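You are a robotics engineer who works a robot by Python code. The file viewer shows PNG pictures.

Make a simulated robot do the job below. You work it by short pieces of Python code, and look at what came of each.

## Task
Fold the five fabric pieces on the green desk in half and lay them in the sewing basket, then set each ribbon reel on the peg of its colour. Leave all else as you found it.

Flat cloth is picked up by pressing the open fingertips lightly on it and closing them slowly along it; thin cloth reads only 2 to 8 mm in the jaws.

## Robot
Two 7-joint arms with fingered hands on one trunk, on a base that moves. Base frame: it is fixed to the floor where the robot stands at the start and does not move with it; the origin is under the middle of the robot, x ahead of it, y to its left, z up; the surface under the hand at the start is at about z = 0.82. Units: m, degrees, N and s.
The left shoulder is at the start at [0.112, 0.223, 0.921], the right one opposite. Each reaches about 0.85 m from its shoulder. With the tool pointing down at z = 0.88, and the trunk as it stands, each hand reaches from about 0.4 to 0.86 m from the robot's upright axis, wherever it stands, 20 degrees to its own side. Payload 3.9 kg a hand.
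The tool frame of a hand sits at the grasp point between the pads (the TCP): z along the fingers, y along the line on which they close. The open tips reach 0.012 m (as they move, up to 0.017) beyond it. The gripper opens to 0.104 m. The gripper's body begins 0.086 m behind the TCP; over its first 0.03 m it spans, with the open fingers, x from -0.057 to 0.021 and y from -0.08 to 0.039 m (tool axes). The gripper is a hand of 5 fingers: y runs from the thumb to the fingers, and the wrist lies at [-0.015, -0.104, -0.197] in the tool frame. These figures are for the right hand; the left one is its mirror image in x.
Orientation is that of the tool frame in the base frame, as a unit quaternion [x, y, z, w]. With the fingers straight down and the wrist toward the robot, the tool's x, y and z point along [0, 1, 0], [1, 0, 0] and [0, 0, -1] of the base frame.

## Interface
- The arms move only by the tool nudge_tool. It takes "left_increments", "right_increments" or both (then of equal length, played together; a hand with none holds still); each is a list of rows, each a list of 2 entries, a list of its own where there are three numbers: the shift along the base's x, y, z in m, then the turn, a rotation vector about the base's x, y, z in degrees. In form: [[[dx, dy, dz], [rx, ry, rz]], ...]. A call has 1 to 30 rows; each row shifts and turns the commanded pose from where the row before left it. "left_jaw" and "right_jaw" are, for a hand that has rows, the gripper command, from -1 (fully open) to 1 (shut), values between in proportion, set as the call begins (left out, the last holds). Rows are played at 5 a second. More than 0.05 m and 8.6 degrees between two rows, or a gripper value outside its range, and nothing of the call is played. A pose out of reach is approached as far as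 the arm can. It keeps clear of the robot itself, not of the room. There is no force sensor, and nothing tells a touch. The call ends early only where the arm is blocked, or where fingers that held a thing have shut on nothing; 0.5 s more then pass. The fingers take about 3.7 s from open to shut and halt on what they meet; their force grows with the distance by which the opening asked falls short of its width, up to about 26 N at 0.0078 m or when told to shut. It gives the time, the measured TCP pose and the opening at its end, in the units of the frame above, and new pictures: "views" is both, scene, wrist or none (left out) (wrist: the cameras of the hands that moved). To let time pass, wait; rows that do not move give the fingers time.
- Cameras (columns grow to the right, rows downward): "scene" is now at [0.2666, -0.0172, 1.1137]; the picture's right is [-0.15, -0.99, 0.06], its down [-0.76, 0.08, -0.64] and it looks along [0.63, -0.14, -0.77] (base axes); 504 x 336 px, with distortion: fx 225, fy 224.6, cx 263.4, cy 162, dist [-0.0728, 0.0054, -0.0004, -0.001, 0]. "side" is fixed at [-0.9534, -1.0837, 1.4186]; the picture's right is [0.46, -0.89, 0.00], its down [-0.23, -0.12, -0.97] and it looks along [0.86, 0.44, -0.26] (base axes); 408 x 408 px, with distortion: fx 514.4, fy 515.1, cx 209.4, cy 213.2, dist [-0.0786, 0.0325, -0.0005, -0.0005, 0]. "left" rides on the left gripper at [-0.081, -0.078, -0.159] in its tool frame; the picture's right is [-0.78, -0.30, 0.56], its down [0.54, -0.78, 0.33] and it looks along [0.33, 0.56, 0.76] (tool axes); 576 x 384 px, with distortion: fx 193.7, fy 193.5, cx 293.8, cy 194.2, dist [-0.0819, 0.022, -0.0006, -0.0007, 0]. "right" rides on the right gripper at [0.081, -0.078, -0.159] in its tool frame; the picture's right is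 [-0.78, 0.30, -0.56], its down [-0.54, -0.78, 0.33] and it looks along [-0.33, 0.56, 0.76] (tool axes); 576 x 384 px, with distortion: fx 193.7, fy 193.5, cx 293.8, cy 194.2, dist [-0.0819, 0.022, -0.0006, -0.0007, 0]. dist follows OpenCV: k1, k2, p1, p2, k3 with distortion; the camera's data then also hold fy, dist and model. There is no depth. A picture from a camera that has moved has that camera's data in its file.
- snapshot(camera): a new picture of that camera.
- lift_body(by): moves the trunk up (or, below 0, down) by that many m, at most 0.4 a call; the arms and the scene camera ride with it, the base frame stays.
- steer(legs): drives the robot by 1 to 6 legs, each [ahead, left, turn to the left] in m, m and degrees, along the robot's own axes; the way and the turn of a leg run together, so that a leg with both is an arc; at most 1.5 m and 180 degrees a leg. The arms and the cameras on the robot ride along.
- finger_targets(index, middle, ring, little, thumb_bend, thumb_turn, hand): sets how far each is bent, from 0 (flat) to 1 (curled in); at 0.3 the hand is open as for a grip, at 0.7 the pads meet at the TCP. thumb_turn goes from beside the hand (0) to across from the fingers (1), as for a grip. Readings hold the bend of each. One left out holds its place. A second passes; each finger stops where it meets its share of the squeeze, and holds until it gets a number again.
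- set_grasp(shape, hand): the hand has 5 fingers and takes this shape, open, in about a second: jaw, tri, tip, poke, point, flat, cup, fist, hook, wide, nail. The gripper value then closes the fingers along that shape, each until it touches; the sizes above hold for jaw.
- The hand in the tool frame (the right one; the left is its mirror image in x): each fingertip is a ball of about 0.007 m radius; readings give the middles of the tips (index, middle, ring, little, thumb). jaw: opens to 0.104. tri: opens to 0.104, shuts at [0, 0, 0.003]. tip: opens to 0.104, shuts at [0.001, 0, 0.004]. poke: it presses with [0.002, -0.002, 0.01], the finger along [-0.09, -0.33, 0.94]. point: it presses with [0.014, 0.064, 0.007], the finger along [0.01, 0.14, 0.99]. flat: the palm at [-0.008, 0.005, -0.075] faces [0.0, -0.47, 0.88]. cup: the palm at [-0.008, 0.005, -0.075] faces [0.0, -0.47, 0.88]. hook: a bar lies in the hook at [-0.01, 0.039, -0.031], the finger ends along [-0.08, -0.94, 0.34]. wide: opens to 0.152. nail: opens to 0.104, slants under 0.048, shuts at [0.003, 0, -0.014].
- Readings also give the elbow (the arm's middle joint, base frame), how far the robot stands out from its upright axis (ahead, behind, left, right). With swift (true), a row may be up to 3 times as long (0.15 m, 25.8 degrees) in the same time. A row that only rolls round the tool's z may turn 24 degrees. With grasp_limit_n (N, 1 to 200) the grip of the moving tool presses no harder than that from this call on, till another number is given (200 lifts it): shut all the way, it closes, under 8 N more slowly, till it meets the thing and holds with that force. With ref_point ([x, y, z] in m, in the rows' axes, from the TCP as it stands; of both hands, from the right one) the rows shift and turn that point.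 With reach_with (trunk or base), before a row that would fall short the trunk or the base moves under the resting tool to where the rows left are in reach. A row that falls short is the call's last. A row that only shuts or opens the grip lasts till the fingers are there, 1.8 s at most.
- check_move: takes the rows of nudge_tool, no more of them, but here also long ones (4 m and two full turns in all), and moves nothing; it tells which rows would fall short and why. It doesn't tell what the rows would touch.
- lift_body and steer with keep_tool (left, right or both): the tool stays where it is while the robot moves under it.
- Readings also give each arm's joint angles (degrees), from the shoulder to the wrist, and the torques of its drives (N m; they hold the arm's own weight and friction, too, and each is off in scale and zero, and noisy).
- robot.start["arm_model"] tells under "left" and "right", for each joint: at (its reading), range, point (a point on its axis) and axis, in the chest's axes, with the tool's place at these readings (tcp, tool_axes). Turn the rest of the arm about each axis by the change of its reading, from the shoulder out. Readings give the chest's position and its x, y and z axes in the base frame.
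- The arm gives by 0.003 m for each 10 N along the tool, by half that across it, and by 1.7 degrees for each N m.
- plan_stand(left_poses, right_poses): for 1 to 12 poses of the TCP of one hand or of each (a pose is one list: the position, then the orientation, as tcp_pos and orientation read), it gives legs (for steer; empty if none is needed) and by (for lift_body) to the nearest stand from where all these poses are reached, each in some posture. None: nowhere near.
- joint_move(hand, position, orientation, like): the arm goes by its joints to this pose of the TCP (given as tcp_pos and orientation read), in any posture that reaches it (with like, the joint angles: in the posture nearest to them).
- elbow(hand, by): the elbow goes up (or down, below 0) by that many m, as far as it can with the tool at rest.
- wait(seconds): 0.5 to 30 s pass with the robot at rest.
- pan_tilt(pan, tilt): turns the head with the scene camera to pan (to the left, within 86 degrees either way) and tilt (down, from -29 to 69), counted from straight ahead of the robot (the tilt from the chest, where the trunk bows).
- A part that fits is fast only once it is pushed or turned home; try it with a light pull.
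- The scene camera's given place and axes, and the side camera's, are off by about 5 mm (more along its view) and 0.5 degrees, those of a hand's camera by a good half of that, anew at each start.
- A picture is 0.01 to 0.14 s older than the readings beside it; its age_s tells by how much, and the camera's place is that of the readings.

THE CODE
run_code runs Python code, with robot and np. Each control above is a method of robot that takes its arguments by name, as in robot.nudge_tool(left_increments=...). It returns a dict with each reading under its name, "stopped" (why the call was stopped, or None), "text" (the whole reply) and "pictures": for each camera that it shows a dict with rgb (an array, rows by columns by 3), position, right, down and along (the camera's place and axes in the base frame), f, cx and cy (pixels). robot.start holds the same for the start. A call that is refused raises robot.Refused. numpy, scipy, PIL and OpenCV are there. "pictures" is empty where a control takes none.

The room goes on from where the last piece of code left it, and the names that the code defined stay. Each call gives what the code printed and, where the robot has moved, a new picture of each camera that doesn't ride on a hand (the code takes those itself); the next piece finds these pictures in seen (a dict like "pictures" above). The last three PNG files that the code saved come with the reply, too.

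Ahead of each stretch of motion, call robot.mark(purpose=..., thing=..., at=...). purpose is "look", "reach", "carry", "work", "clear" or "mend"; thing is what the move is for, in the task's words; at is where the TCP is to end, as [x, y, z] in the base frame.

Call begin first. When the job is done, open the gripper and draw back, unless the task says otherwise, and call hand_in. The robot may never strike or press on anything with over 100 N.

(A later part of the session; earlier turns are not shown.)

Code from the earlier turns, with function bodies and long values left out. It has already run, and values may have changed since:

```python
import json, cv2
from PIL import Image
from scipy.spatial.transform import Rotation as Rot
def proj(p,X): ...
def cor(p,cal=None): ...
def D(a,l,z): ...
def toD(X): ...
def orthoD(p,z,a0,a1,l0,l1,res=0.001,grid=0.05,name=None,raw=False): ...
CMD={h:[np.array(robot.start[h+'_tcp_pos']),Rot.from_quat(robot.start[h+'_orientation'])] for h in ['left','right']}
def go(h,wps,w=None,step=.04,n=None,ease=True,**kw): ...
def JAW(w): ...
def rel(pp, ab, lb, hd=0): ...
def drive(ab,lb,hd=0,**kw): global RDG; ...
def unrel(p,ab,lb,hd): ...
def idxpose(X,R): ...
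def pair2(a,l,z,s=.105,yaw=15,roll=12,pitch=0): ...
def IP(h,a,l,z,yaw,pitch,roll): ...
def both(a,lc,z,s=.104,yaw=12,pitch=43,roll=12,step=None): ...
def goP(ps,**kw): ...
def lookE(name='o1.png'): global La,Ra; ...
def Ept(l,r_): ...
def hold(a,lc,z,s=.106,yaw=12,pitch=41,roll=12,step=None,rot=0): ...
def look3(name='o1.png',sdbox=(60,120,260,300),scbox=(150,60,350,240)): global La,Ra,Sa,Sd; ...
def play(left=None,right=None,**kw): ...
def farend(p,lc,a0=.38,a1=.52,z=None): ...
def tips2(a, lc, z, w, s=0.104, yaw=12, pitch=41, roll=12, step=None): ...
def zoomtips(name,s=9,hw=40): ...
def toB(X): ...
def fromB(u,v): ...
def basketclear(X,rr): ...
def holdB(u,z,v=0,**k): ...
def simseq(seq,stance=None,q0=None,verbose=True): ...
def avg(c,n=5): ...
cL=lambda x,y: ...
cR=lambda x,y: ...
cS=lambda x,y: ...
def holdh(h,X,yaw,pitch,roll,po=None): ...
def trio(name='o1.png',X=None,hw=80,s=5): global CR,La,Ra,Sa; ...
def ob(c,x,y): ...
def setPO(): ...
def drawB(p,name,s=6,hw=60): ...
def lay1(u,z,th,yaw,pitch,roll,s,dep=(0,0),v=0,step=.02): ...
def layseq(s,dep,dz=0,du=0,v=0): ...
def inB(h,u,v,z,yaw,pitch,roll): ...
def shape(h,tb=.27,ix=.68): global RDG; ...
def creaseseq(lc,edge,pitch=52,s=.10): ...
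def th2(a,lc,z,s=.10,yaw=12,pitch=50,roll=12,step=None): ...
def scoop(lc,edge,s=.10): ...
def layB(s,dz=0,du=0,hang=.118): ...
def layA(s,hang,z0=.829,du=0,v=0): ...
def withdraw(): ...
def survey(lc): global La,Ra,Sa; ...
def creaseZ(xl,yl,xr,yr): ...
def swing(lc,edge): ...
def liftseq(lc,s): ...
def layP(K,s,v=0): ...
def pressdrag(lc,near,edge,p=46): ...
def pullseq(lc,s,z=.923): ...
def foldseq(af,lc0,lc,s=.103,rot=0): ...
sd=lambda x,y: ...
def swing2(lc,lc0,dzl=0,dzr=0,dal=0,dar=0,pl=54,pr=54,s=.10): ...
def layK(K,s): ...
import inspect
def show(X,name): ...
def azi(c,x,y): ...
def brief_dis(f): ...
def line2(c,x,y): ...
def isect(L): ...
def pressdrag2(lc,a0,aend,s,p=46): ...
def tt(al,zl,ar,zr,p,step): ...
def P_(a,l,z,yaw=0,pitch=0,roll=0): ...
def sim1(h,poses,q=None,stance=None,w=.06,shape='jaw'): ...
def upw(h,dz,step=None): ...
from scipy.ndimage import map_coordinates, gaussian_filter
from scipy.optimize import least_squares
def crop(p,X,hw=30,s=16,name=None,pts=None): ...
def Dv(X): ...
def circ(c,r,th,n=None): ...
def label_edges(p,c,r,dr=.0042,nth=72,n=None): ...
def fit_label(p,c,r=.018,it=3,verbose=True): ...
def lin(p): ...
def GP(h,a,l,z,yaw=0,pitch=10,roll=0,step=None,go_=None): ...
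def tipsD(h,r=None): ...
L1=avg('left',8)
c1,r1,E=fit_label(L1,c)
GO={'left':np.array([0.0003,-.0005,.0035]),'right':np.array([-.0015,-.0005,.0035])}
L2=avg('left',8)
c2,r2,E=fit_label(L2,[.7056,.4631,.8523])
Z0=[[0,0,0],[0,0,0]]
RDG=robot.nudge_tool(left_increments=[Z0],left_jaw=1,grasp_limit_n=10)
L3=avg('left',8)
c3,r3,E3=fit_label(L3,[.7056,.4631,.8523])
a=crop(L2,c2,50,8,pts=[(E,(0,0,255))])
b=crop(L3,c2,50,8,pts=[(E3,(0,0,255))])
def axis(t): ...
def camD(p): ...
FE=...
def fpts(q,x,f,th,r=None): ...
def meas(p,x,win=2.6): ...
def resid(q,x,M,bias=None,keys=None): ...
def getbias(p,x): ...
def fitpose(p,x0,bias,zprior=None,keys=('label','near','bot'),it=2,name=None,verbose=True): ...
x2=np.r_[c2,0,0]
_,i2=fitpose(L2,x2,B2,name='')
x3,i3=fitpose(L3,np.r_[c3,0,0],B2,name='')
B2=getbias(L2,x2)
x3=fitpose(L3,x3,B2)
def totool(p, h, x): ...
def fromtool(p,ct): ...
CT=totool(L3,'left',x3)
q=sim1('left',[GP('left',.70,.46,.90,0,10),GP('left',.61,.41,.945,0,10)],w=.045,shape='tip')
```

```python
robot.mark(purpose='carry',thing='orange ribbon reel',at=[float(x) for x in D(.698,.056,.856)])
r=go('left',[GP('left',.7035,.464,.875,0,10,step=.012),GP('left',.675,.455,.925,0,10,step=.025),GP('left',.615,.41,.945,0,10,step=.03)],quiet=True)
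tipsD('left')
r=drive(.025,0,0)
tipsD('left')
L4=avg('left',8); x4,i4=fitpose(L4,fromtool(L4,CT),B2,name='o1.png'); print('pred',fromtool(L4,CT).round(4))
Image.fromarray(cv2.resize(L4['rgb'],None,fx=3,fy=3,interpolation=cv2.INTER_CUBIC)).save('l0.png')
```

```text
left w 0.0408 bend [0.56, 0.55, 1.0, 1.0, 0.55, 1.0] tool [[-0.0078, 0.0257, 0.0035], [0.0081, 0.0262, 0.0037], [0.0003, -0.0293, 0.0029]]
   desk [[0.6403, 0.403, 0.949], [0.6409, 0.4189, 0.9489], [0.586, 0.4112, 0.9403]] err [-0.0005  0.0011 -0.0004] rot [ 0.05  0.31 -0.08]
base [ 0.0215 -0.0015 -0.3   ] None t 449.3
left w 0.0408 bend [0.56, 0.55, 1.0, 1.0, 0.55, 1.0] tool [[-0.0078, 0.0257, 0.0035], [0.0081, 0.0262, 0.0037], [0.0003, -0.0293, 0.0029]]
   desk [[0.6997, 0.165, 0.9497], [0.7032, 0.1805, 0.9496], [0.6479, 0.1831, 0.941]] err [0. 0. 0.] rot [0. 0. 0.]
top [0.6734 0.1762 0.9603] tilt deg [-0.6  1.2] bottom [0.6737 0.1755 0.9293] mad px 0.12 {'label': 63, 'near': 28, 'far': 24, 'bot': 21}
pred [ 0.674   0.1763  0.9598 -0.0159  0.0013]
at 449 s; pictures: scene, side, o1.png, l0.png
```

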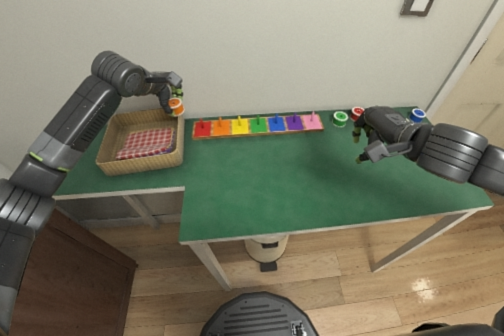

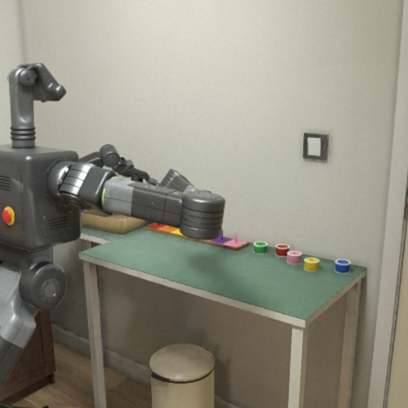

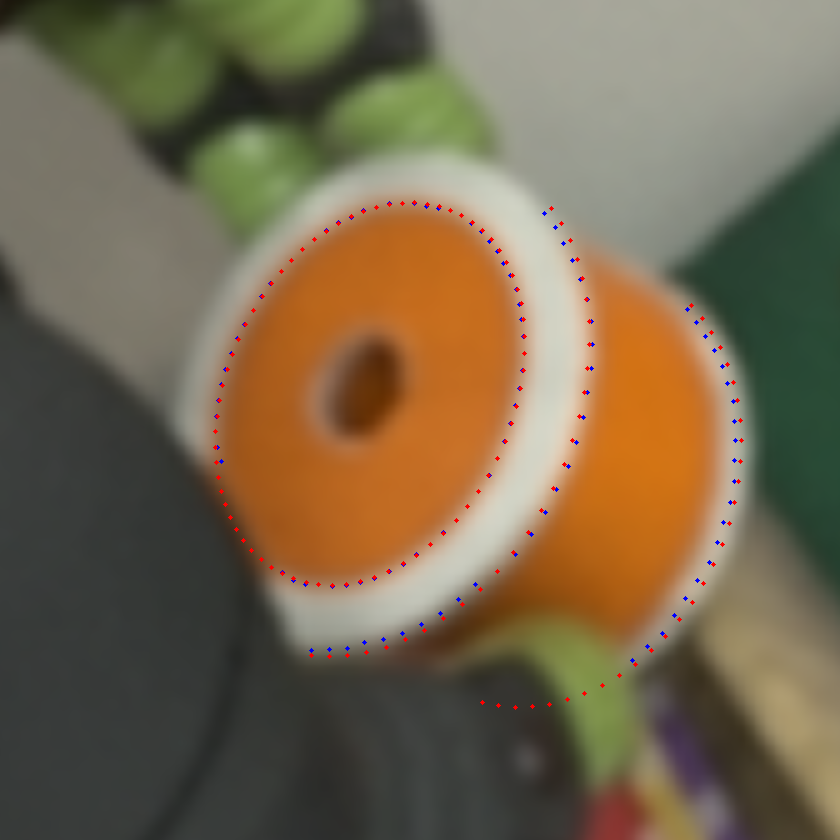

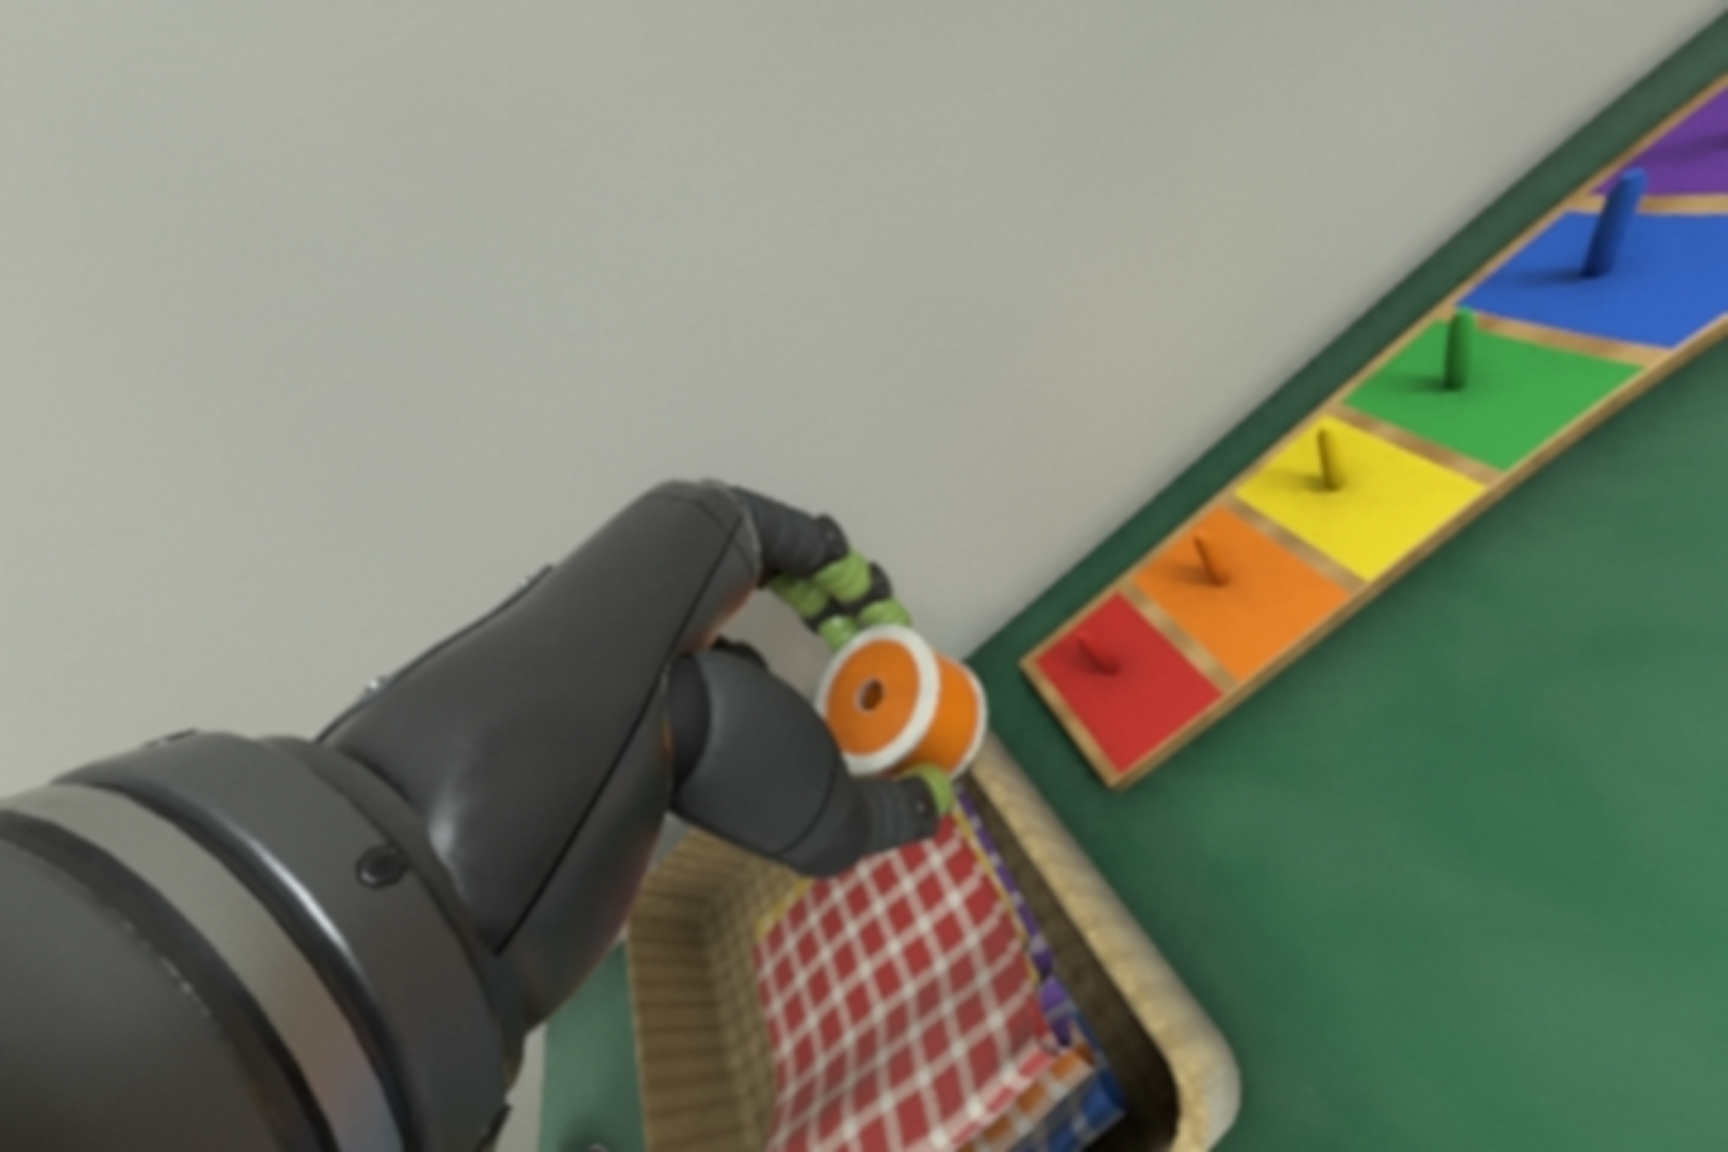

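```python
orthoD(L4,.835,.645,.755,-.17,.17,.0002,.02,'o2.png')
ims=[crop(L4,(.698,l,.853),22,12) for l in (.0564,-.0062,-.0679,-.1289)]
Image.fromarray(np.hstack(ims)).save('o1.png')
```

```text
at 449 s; pictures: o2.png
```

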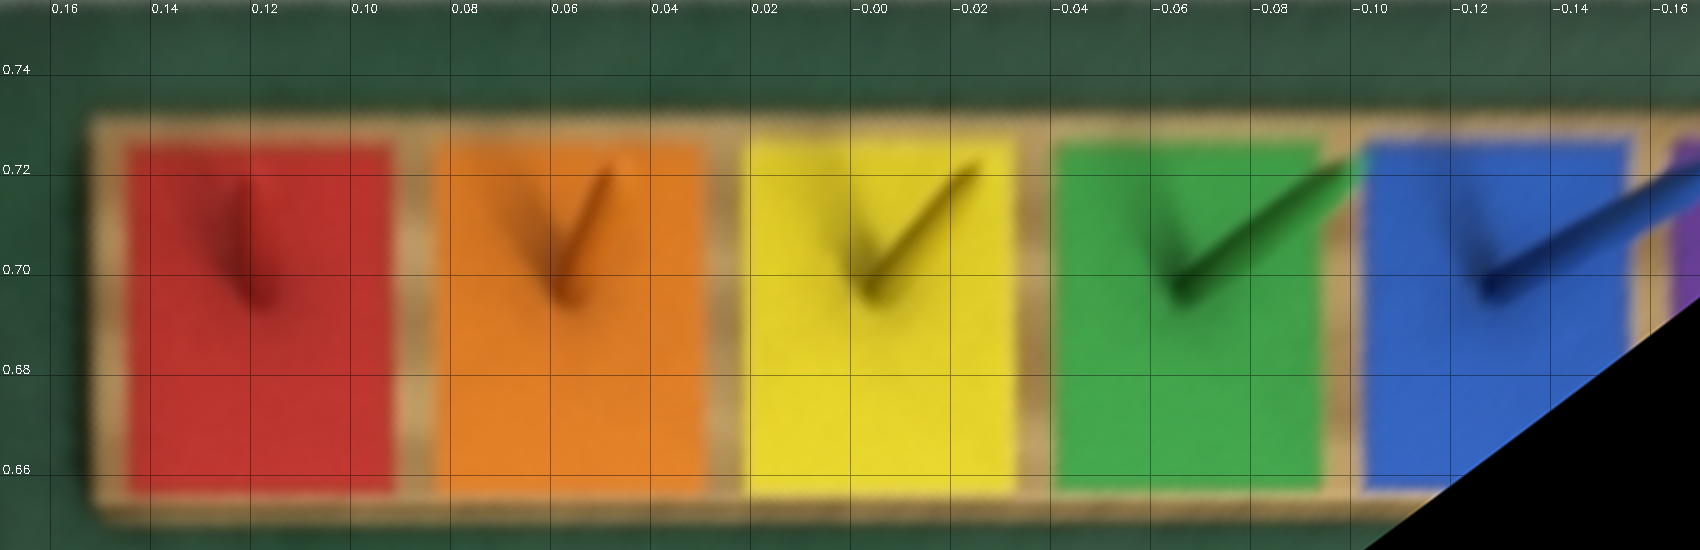

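```python
NAMES=['red','orange','yellow','green','blue','purple','pink']
PITCH=.062; HU,HV=.035,.027; DU=.006; PH=.040; PR=.004
def bpt(B,k,u,v,dz=0):
    c,s=np.cos(B[3]),np.sin(B[3]); u=np.asarray(u,float); vv=np.asarray(v,float)-(k-3)*PITCH
    return np.stack([B[0]+c*u-s*vv,B[1]+s*u+c*vv,B[2]+dz+0*u+0*vv],-1)
def peg(B,k,dz=0): return bpt(B,k,DU,0,dz)
def bmeas(p,B,ks,win=2.2,mask=None):
    q=cor(p); I=p['rgb'].astype(float)/255; H,W=I.shape[:2]; out=[]
    s=np.linspace(-win,win,45)
    for k in ks:
        ed=[(u,sg*HV,0,sg) for u in np.linspace(-.031,.031,15) for sg in (1,-1)]+[(sg*HU,v,sg,0) for v in np.linspace(-.023,.023,11) for sg in (1,-1)]
        for u,v,nu,nv in ed:
            P=proj(q,Dv(bpt(B,k,u,v))); 
            if not np.isfinite(P).all() or not(5<P[0]<W-5 and 5<P[1]<H-5): continue
            if mask is not None and mask(P): continue
            T=proj(q,Dv(bpt(B,k,u+1e-3*nv,v+1e-3*nu)))-P; N=np.array([T[1],-T[0]]); N/=np.linalg.norm(N)
            N*=np.sign((proj(q,Dv(bpt(B,k,u+1e-3*nu,v+1e-3*nv)))-P)@N)
            L=P+s[:,None]*N; V=np.stack([map_coordinates(I[...,c],[L[:,1],L[:,0]],order=1) for c in range(3)],1)
            Pin=proj(q,Dv(bpt(B,k,u-nu*.005,v-nv*.005))); ci=I[int(round(np.clip(Pin[1],0,H-1))),int(round(np.clip(Pin[0],0,W-1)))]
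            d=V[-1]-V[0]; 
            if np.linalg.norm(d)<.08: continue
            co=V[-1]/V[-1].sum()
            if np.abs(co-np.array([.43,.35,.22])).max()>.075: continue   # outside must be wood
            if np.abs(ci/ci.sum()-SQC[k]).max()>.075: continue
            t=(V-V[0])@d/(d@d); g=gaussian_filter(np.gradient(t),4,mode='nearest'); j=np.argmax(g[3:-3])+3
            if j in (3,41): continue
            dd=(g[j-1]-g[j+1])/(2*(g[j-1]-2*g[j]+g[j+1])-1e-12)
            out.append((k,u,v,nu,nv,P+(s[j]+dd*(s[1]-s[0]))*N,N))
    return out
def rotcam(q,w):
    q=dict(q); R=Rot.from_rotvec(w)
    for k in ('right','down','along'): q[k]=R.apply(np.array(q[k],float))
    return q
def bfit(p,B0,ks,zprior=None,rotsd=.003,verbose=True,phisd=.01,mask=None):
    q=cor(p); B=np.array(B0,float)
    for _ in range(2):
        M=bmeas(p,B,ks,mask=mask); K=np.array([m[0] for m in M]); U=np.array([m[1:5] for m in M]); E=np.array([m[5] for m in M]); N=np.array([m[6] for m in M])
        def f(y):
            eu=y[4]+np.array([y[9+k] for k in K]); ev=y[5]+np.array([y[9+k] for k in K])
            X=bpt(y[:4],K,U[:,0]+U[:,2]*eu,U[:,1]+U[:,3]*ev)
            r_=((E-proj(rotcam(q,y[6:9]),Dv(X)))*N).sum(1)
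            ex=[*(y[6:9]/rotsd*.3),(y[3]-B0[3])/phisd*.3,*(y[9:]/.0004*.3),y[4]/.0005*.3,y[5]/.0005*.3]
            if zprior: ex.append((y[2]-zprior[0])/zprior[1]*.3)
            return np.r_[r_,ex]
        s=least_squares(f,np.r_[B,np.zeros(12)],loss='soft_l1',f_scale=.15,x_scale=[1e-3]*3+[.01]+[1e-3]*2+[.003]*3+[3e-4]*7); B=s.x[:4]
    if verbose: print(p['cam'],'board',B[:3].round(4),'phi %.2f'%np.degrees(B[3]),'size',(s.x[4:6]*1e3).round(2),'rot',np.degrees(toD(s.x[6:9])).round(2),'mad %.2f'%np.median(np.abs(s.fun)),np.bincount(K,minlength=7))
    return B,s.x[6:9],E
B0=np.array([.6915,-.0678,.835,0])
Sa=avg('scene',6)
SQC={}
for k in range(7):
    u,v=proj(cor(Sa),D(*bpt(B0,k,-.018,0))); cc=Sa['rgb'][int(round(v)),int(round(u))].astype(float); SQC[k]=cc/cc.sum()
print({k:v.round(2).tolist() for k,v in SQC.items()})
for k in range(5):
    u,v=proj(cor(L4),D(*bpt(B0,k,-.018,0))); cc=L4['rgb'][int(round(v)),min(575,int(round(u)))].astype(float); print(k,(cc/cc.sum()).round(2)); SQC[k]=(SQC[k]+cc/cc.sum())/2
Bf,w,E=bfit(L4,B0,range(5),rotsd=1e-5); Bf2,w2,E=bfit(L4,B0,range(5))
def pegsil(q,B,k):
    C=toD(np.array(q['position'])); b=peg(B,k); d=b[:2]-C[:2]; d/=np.linalg.norm(d); n=np.array([-d[1],d[0],0])
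    pts=[b+[0,0,z]+sg*PR*n for z in np.linspace(0,PH-PR,8) for sg in (1,-1)]
    pts+=list(circ(b,PR,np.arctan2(-d[1],-d[0])+np.linspace(-1.3,1.3,7)))
    top=b+[0,0,PH-PR]; vd=top-C; vd/=np.linalg.norm(vd); up=np.cross(vd,n); up*=np.sign(up[2])
    pts+=[top+PR*(np.cos(t)*n+np.sin(t)*up) for t in np.linspace(0,np.pi,7)]
    return proj(q,Dv(np.array(pts)))
q=rotcam(cor(L4),w2)
ims=[crop(L4,peg(Bf2,k,.02),26,14,pts=[(pegsil(q,Bf2,k),(255,255,255)),(E,(0,0,0))]) for k in (1,2,3,4)]
Image.fromarray(np.vstack([np.hstack(ims[:2]),np.hstack(ims[2:])])).save('o1.png')
```

```text
{0: [0.68, 0.18, 0.15], 1: [0.6, 0.32, 0.08], 2: [0.49, 0.44, 0.07], 3: [0.22, 0.54, 0.24], 4: [0.15, 0.29, 0.56], 5: [0.34, 0.2, 0.47], 6: [0.42, 0.27, 0.31]}
0 [0.65 0.18 0.16]
1 [0.57 0.32 0.1 ]
2 [0.48 0.44 0.09]
3 [0.22 0.54 0.25]
4 [0.15 0.29 0.56]
left board [ 0.6921 -0.0681  0.8342] phi 0.18 size [ 0.34 -0.24] rot [-0. -0. -0.] mad 0.15 [52 49 50 50 31  0  0]
left board [ 0.692  -0.0688  0.8348] phi 0.23 size [ 0.37 -0.25] rot [-0.15 -0.01 -0.02] mad 0.12 [52 50 45 48 26  0  0]
at 449 s; pictures: o1.png
```

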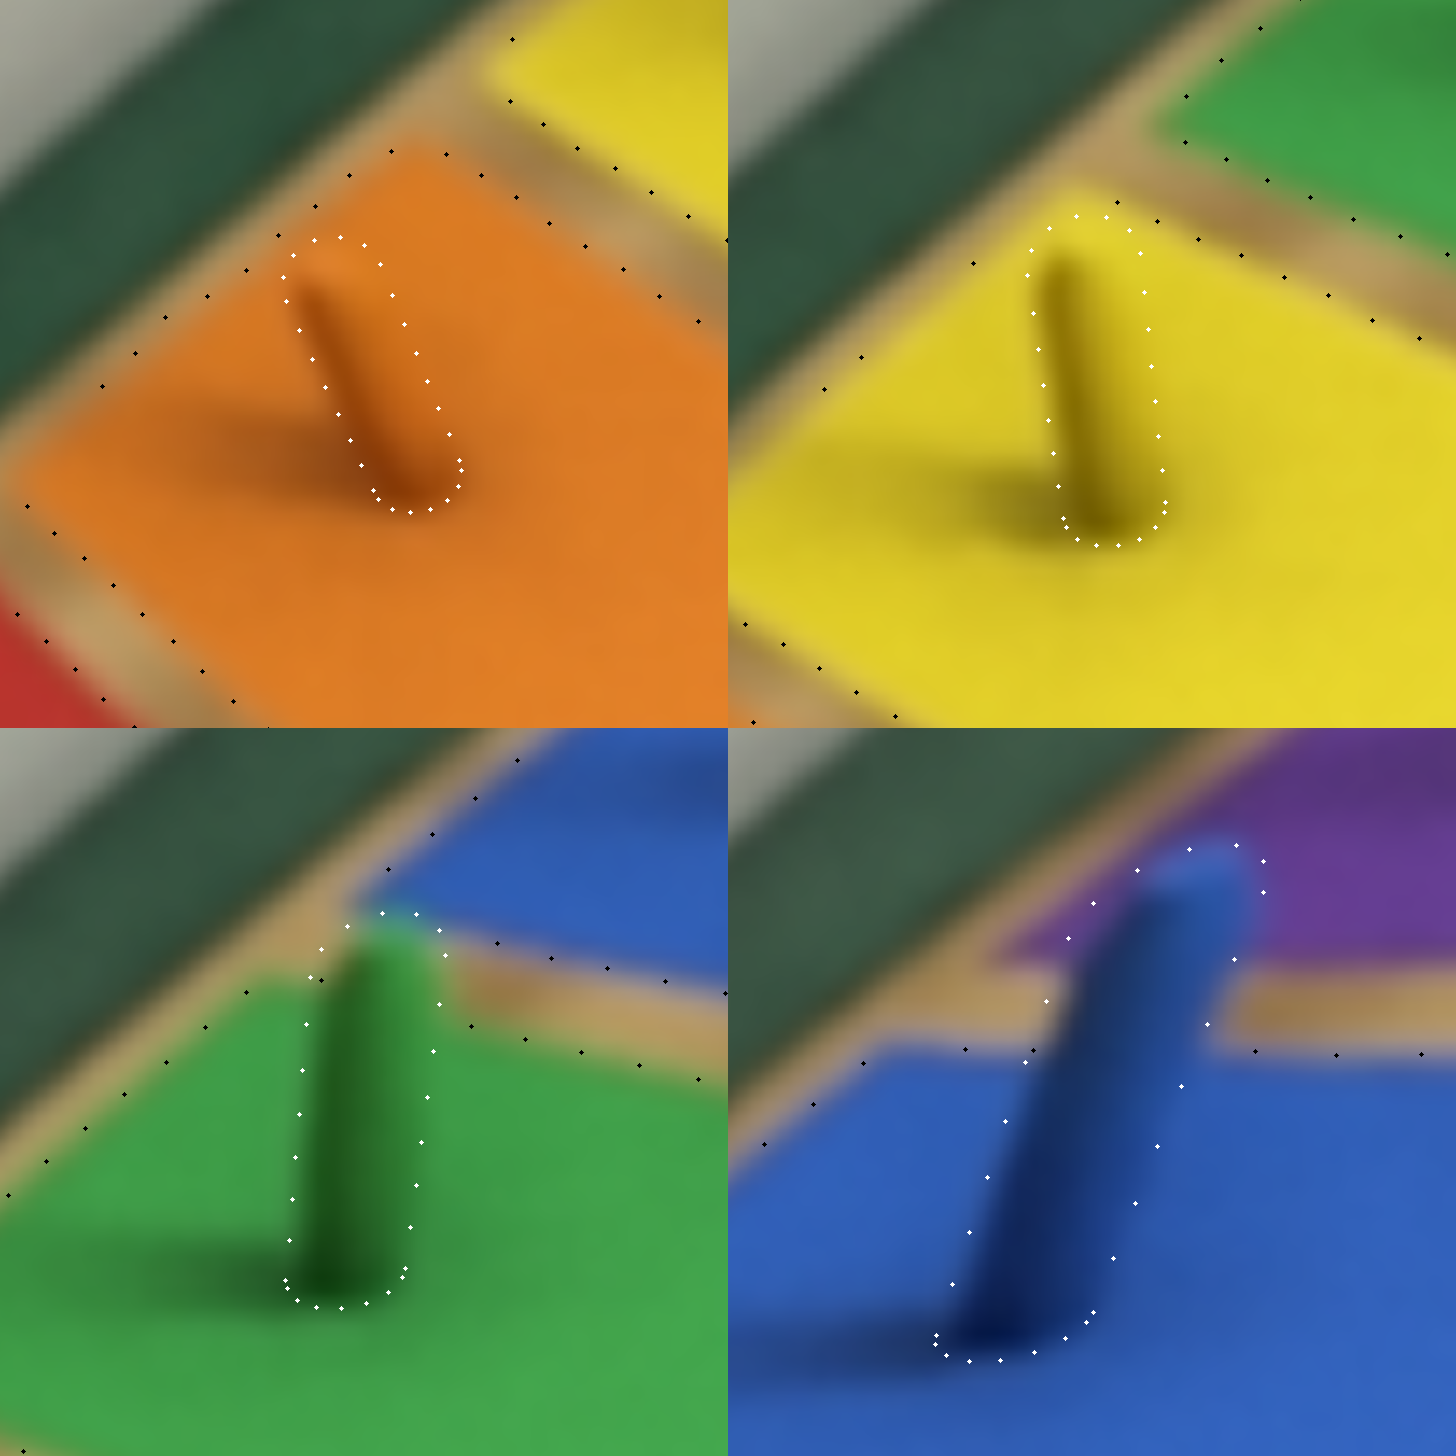

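```python
DU=.0056; RH=.031
def bottom(x): return x[:3]-axis(x[3:5])*RH
def want(h,x,tgt,dyaw=0,kt=1.0,step=None):
    n=axis(x[3:5]); rv=np.cross(n,[0,0,1.])*kt
    Rf=Rot.from_rotvec(Dv([0,0,np.radians(dyaw)]))*Rot.from_rotvec(Dv(rv))
    # reel's bottom in the tool frame, from the readings that go with the picture
    Rm=Rot.from_quat(RDG[h+'_orientation']); off=Rm.inv().apply(D(*bottom(x))-np.array(RDG[h+'_tcp_pos']))
    R=Rf*CMD[h][1]; cur=CMD[h][0]+CMD[h][1].apply(off)
    return (cur+D(*(np.asarray(tgt)-bottom(x)))-R.apply(off),R)+(() if step is None else (step,))
def reelmask(p,x):
    q=cor(p); th=np.linspace(0,2*np.pi,40)
    P=np.vstack([proj(q,Dv(circ(x[:3],.0275,th))),proj(q,Dv(circ(bottom(x),.0275,th)))]).astype(np.float32)
    hull=cv2.convexHull(P)
    return lambda pt: cv2.pointPolygonTest(hull,(float(pt[0]),float(pt[1])),False)>=0
def align(h,k,ks,name='o1.png',n=8,zp=(.8345,.001)):
    global CT
    p=avg(h,n); x=fitpose(p,fromtool(p,CT),BI[h]); CT=totool(p,h,x)
    Bx,w,E=bfit(p,BB,ks,zprior=zp,rotsd=.0015,phisd=.003,mask=reelmask(p,x))
    q=rotcam(cor(p),w); C=camD(p); Rw=Rot.from_rotvec(toD(w))
    pg=C+Rw.inv().apply(peg(Bx,k,PH)-C)     # peg top in the picture's own frame
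    b=bottom(x); print('peg top',pg.round(4),'reel bottom',b.round(4),'peg - reel mm',((pg-b)*1e3).round(1))
    pts=[(pegsil(q,Bx,j),(255,255,255)) for j in ks]+[(E,(0,0,0))]+[(fpts(cor(p),x,FE[f],np.linspace(0,6.28,40)),(255,0,0)) for f in ('label','bot')]
    Image.fromarray(np.hstack([crop(p,pg-[0,0,.01],55,8,pts=pts),crop(p,pg-[0,0,.01],55,8)])).save(name)
    return p,x,pg,Bx
BI={'left':B2}; BB=Bf.copy(); BB[3]=np.radians(.2)
x4m=x4.copy(); x4m[3:5]=np.radians([-.7,.9])
pg=peg(Bf,1,PH); print(pg)
r=go('left',[want('left',x4m,pg+[-.006,.033,.034],step=.025),want('left',x4m,pg+[0,0,.012],step=.012)],quiet=True)
tipsD('left')
L5,x5,pg5,B5=align('left',1,range(5))
```

```text
[0.6973 0.0559 0.8742]
left w 0.0408 bend [0.56, 0.55, 1.0, 1.0, 0.55, 1.0] tool [[-0.0078, 0.0257, 0.0035], [0.0081, 0.0262, 0.0037], [0.0003, -0.0293, 0.0029]]
   desk [[0.7233, 0.0457, 0.9057], [0.7268, 0.0613, 0.9058], [0.6713, 0.064, 0.8981]] err [-0.0002  0.0008 -0.0003] rot [0.09 0.1  0.  ]
top [0.697  0.0568 0.9169] tilt deg [0.2 0.1] bottom [0.6969 0.0567 0.8859] mad px 0.11 {'label': 62, 'near': 28, 'far': 24, 'bot': 21}
left board [ 0.6918 -0.0679  0.8347] phi 0.30 size [ 0.14 -0.19] rot [-0.04 -0.   -0.02] mad 0.14 [26 37 52 52 50  0  0]
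peg top [0.6967 0.0563 0.8747] reel bottom [0.6969 0.0567 0.8859] peg - reel mm [ -0.3  -0.4 -11.2]
at 451 s; pictures: scene, side, o1.png
```

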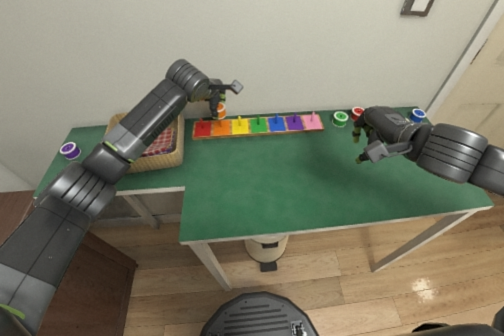

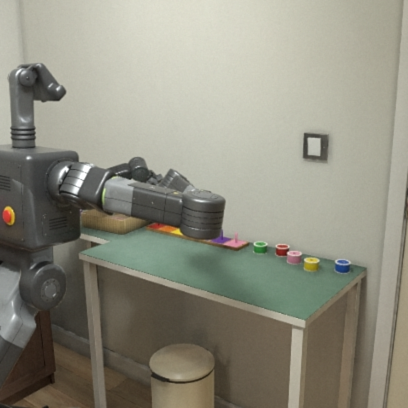

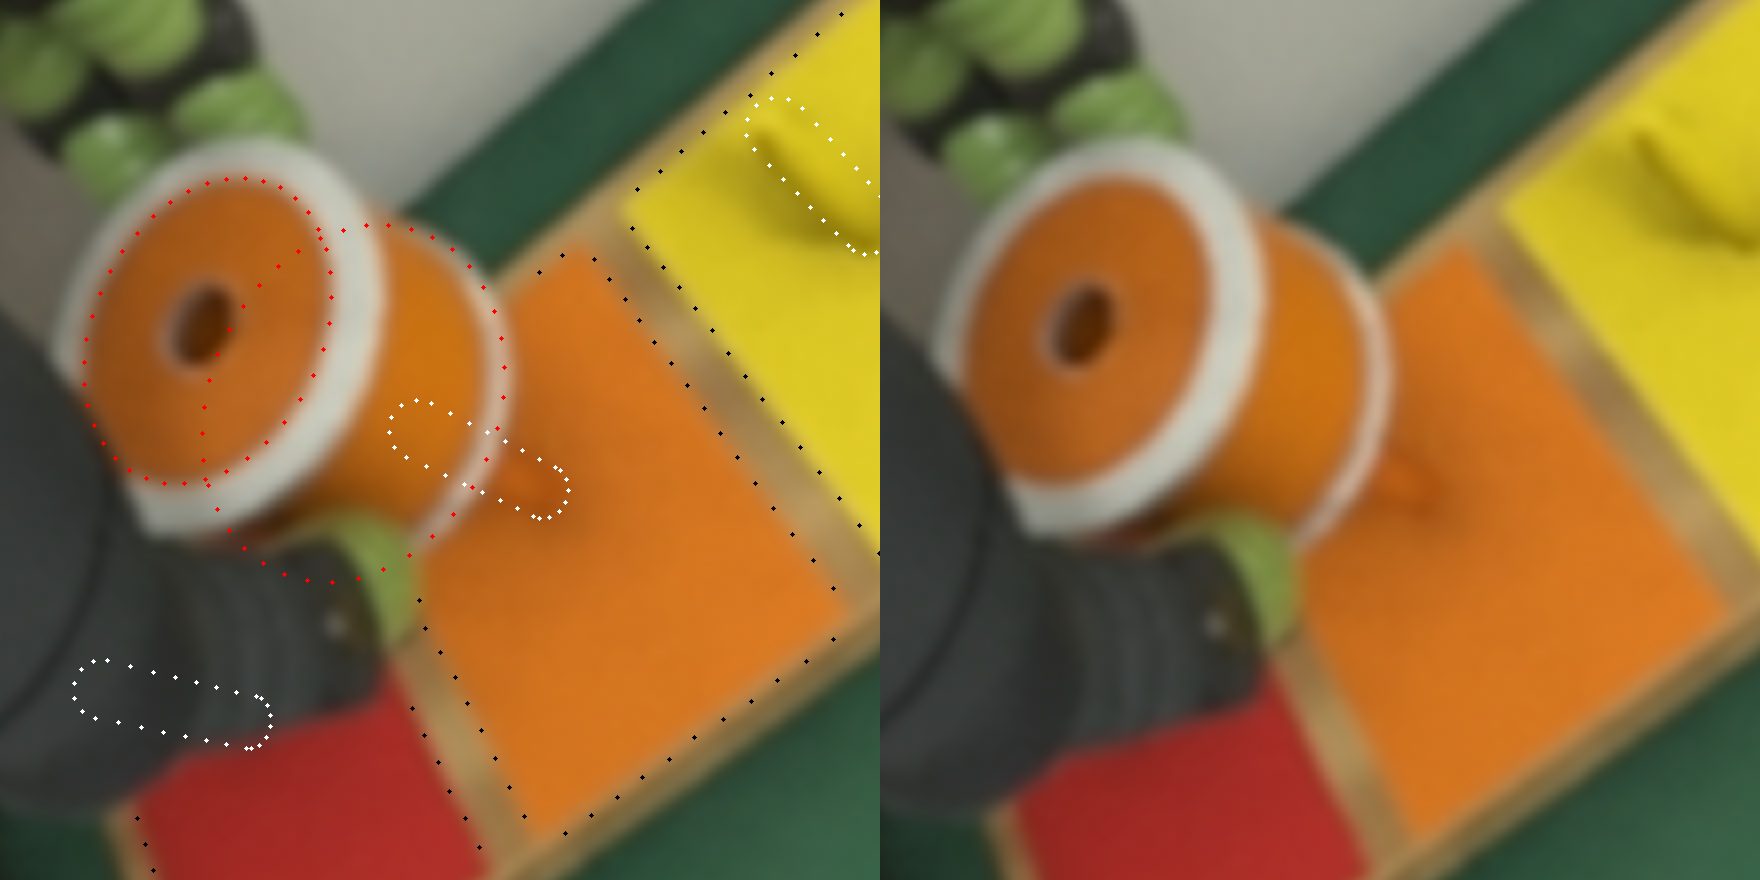

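```python
Sa=avg('scene',10)
i0=crop(Sa,pg5,20,20,pts=[(pegsil(cor(Sa),B5,1),(255,255,255)),(fpts(cor(Sa),x5,FE['bot'],np.linspace(0,6.28,40)),(0,0,255))])
Image.fromarray(np.hstack([i0,crop(Sa,pg5,20,20)])).save('s0.png')
w1=want('left',x5,pg5+[0,0,.003],kt=.5,step=.005); w2=(w1[0]+[0,0,-.015],w1[1],.004)
r=go('left',[w1,w2],quiet=True)
tipsD('left')
CTold=CT; p=avg('left',8); print('pred',fromtool(p,CTold).round(4))
L6,x6,pg6,B6=align('left',1,range(5))
```

```text
left w 0.0411 bend [0.56, 0.55, 1.0, 1.0, 0.55, 1.0] tool [[-0.0083, 0.026, 0.0027], [0.0086, 0.0256, 0.0039], [-0.0013, -0.0313, 0.0028]]
   desk [[0.7226, 0.0445, 0.8836], [0.7255, 0.0611, 0.8826], [0.6683, 0.062, 0.8749]] err [-0.0007  0.0005 -0.0001] rot [0.04 0.22 0.  ]
pred [0.6962 0.0562 0.8939 0.0043 0.0027]
top [0.6956 0.0563 0.894 ] tilt deg [0.4 2.1] bottom [0.6954 0.0552 0.863 ] mad px 0.14 {'label': 62, 'near': 28, 'far': 24, 'bot': 21}
left board [ 0.6918 -0.068   0.8345] phi 0.31 size [ 0.15 -0.18] rot [-0.08  0.   -0.02] mad 0.13 [22 31 51 52 50  0  0]
peg top [0.6967 0.0563 0.8746] reel bottom [0.6954 0.0552 0.863 ] peg - reel mm [ 1.3  1.1 11.6]
at 453 s; pictures: scene, side, s0.png, o1.png
```

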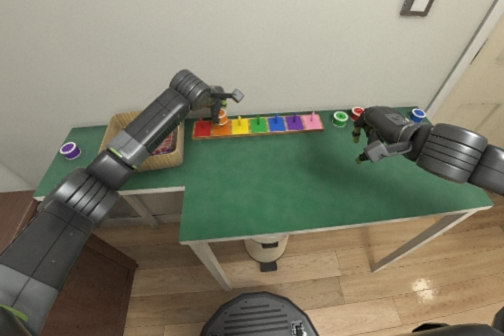

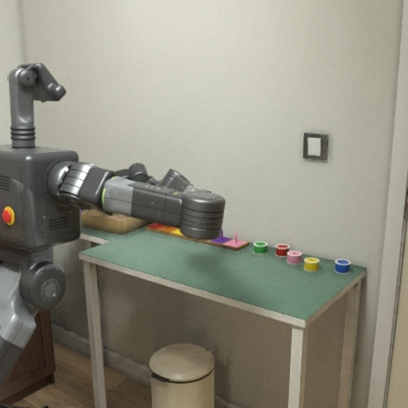

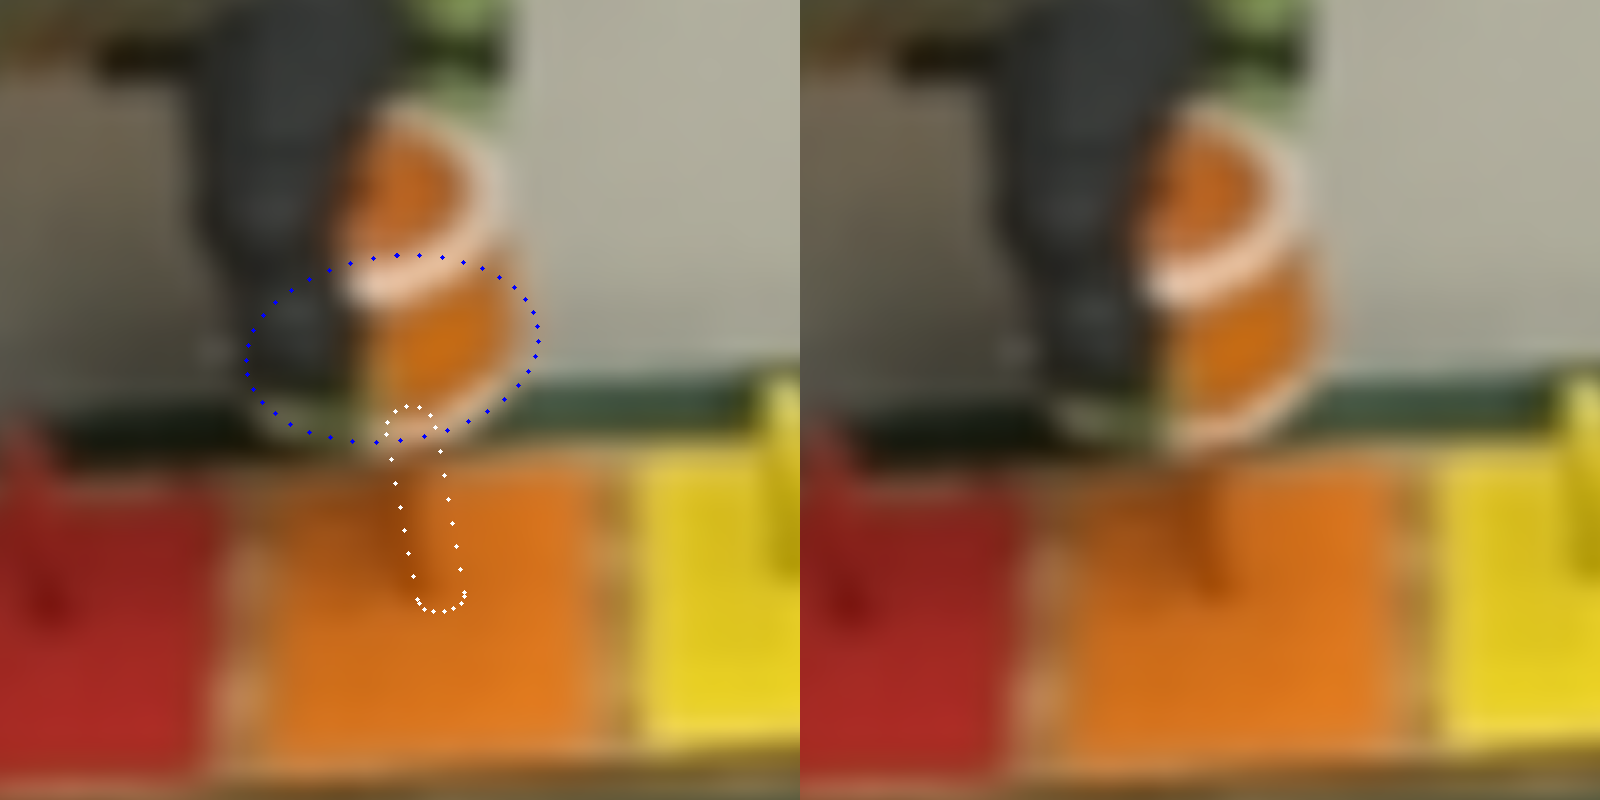

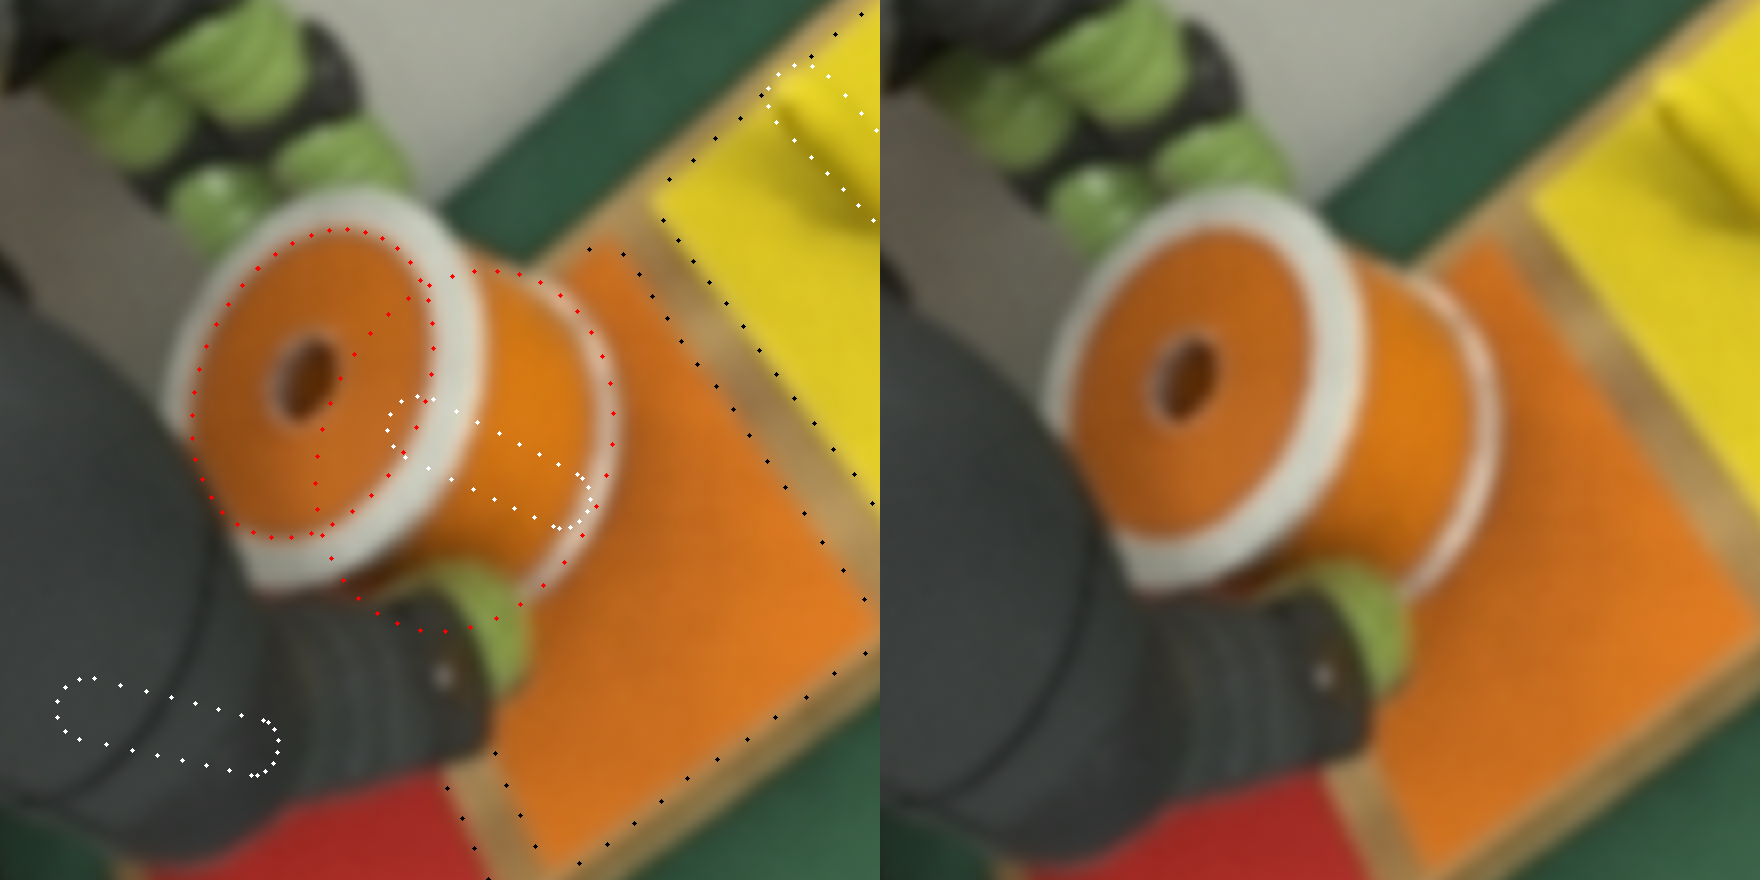

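```python
def gz(h): return toD(CMD[h][0]+CMD[h][1].apply(GO[h]))
print('grasp centre now',gz('left'))
dz=.8548-gz('left')[2]
w1=(CMD['left'][0]+D(-.0012,-.0013,-.006),CMD['left'][1],.005); w2=(CMD['left'][0]+D(-.0012,-.0013,dz),CMD['left'][1],.006)
r=go('left',[w1,w2],quiet=True); tipsD('left')
L7,x7,pg7,B7=align('left',1,range(5),name='o2.png')
robot.mark(purpose='clear',thing='orange ribbon reel',at=[float(x) for x in D(.69,.06,.92)])
RDG=robot.nudge_tool(left_increments=[Z0],left_jaw=JAW(.062)); print(RDG['stopped'],RDG['time_s']); tipsD('left')
L8,x8,pg8,B8=align('left',1,range(5))
```

```text
grasp centre now [0.6993 0.0573 0.8789]
left w 0.0411 bend [0.56, 0.55, 1.0, 1.0, 0.55, 1.0] tool [[-0.0083, 0.026, 0.0027], [0.0086, 0.0256, 0.0039], [-0.0013, -0.0313, 0.0028]]
   desk [[0.7221, 0.0442, 0.8589], [0.7251, 0.0609, 0.8579], [0.6678, 0.0618, 0.8502]] err [ 0.      0.0016 -0.0006] rot [0.04 0.22 0.  ]
top [0.6959 0.0561 0.8688] tilt deg [-0.4  0.1] bottom [0.6961 0.056  0.8378] mad px 0.13 {'label': 62, 'near': 28, 'far': 24, 'bot': 21}
left board [ 0.692  -0.0681  0.8345] phi 0.27 size [ 0.16 -0.14] rot [-0.1  -0.01 -0.01] mad 0.10 [22 25 49 50 50  0  0]
peg top [0.6969 0.0562 0.8746] reel bottom [0.6961 0.056  0.8378] peg - reel mm [ 0.9  0.2 36.8]
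None 456.2
left w 0.0619 bend [0.46, 0.46, 0.95, 0.97, 0.46, 1.0] tool [[-0.0086, 0.0381, 0.0039], [0.0085, 0.0371, 0.0044], [-0.0003, -0.0402, 0.0035]]
   desk [[0.7341, 0.0416, 0.86], [0.7364, 0.0586, 0.8596], [0.6596, 0.0644, 0.8486]] err [ 0.0001  0.0016 -0.0001] rot [0.04 0.22 0.  ]
top [0.6959 0.0557 0.867 ] tilt deg [-0.3 -0.4] bottom [0.6961 0.0559 0.836 ] mad px 0.10 {'label': 72, 'near': 28, 'far': 26, 'bot': 27}
left board [ 0.6919 -0.068   0.8348] phi 0.28 size [ 0.14 -0.14] rot [-0.1  -0.01 -0.02] mad 0.09 [18 19 50 50 50  0  0]
peg top [0.6969 0.0563 0.8749] reel bottom [0.6961 0.0559 0.836 ] peg - reel mm [ 0.8  0.4 38.8]
at 456 s; pictures: scene, side, o2.png, o1.png
```

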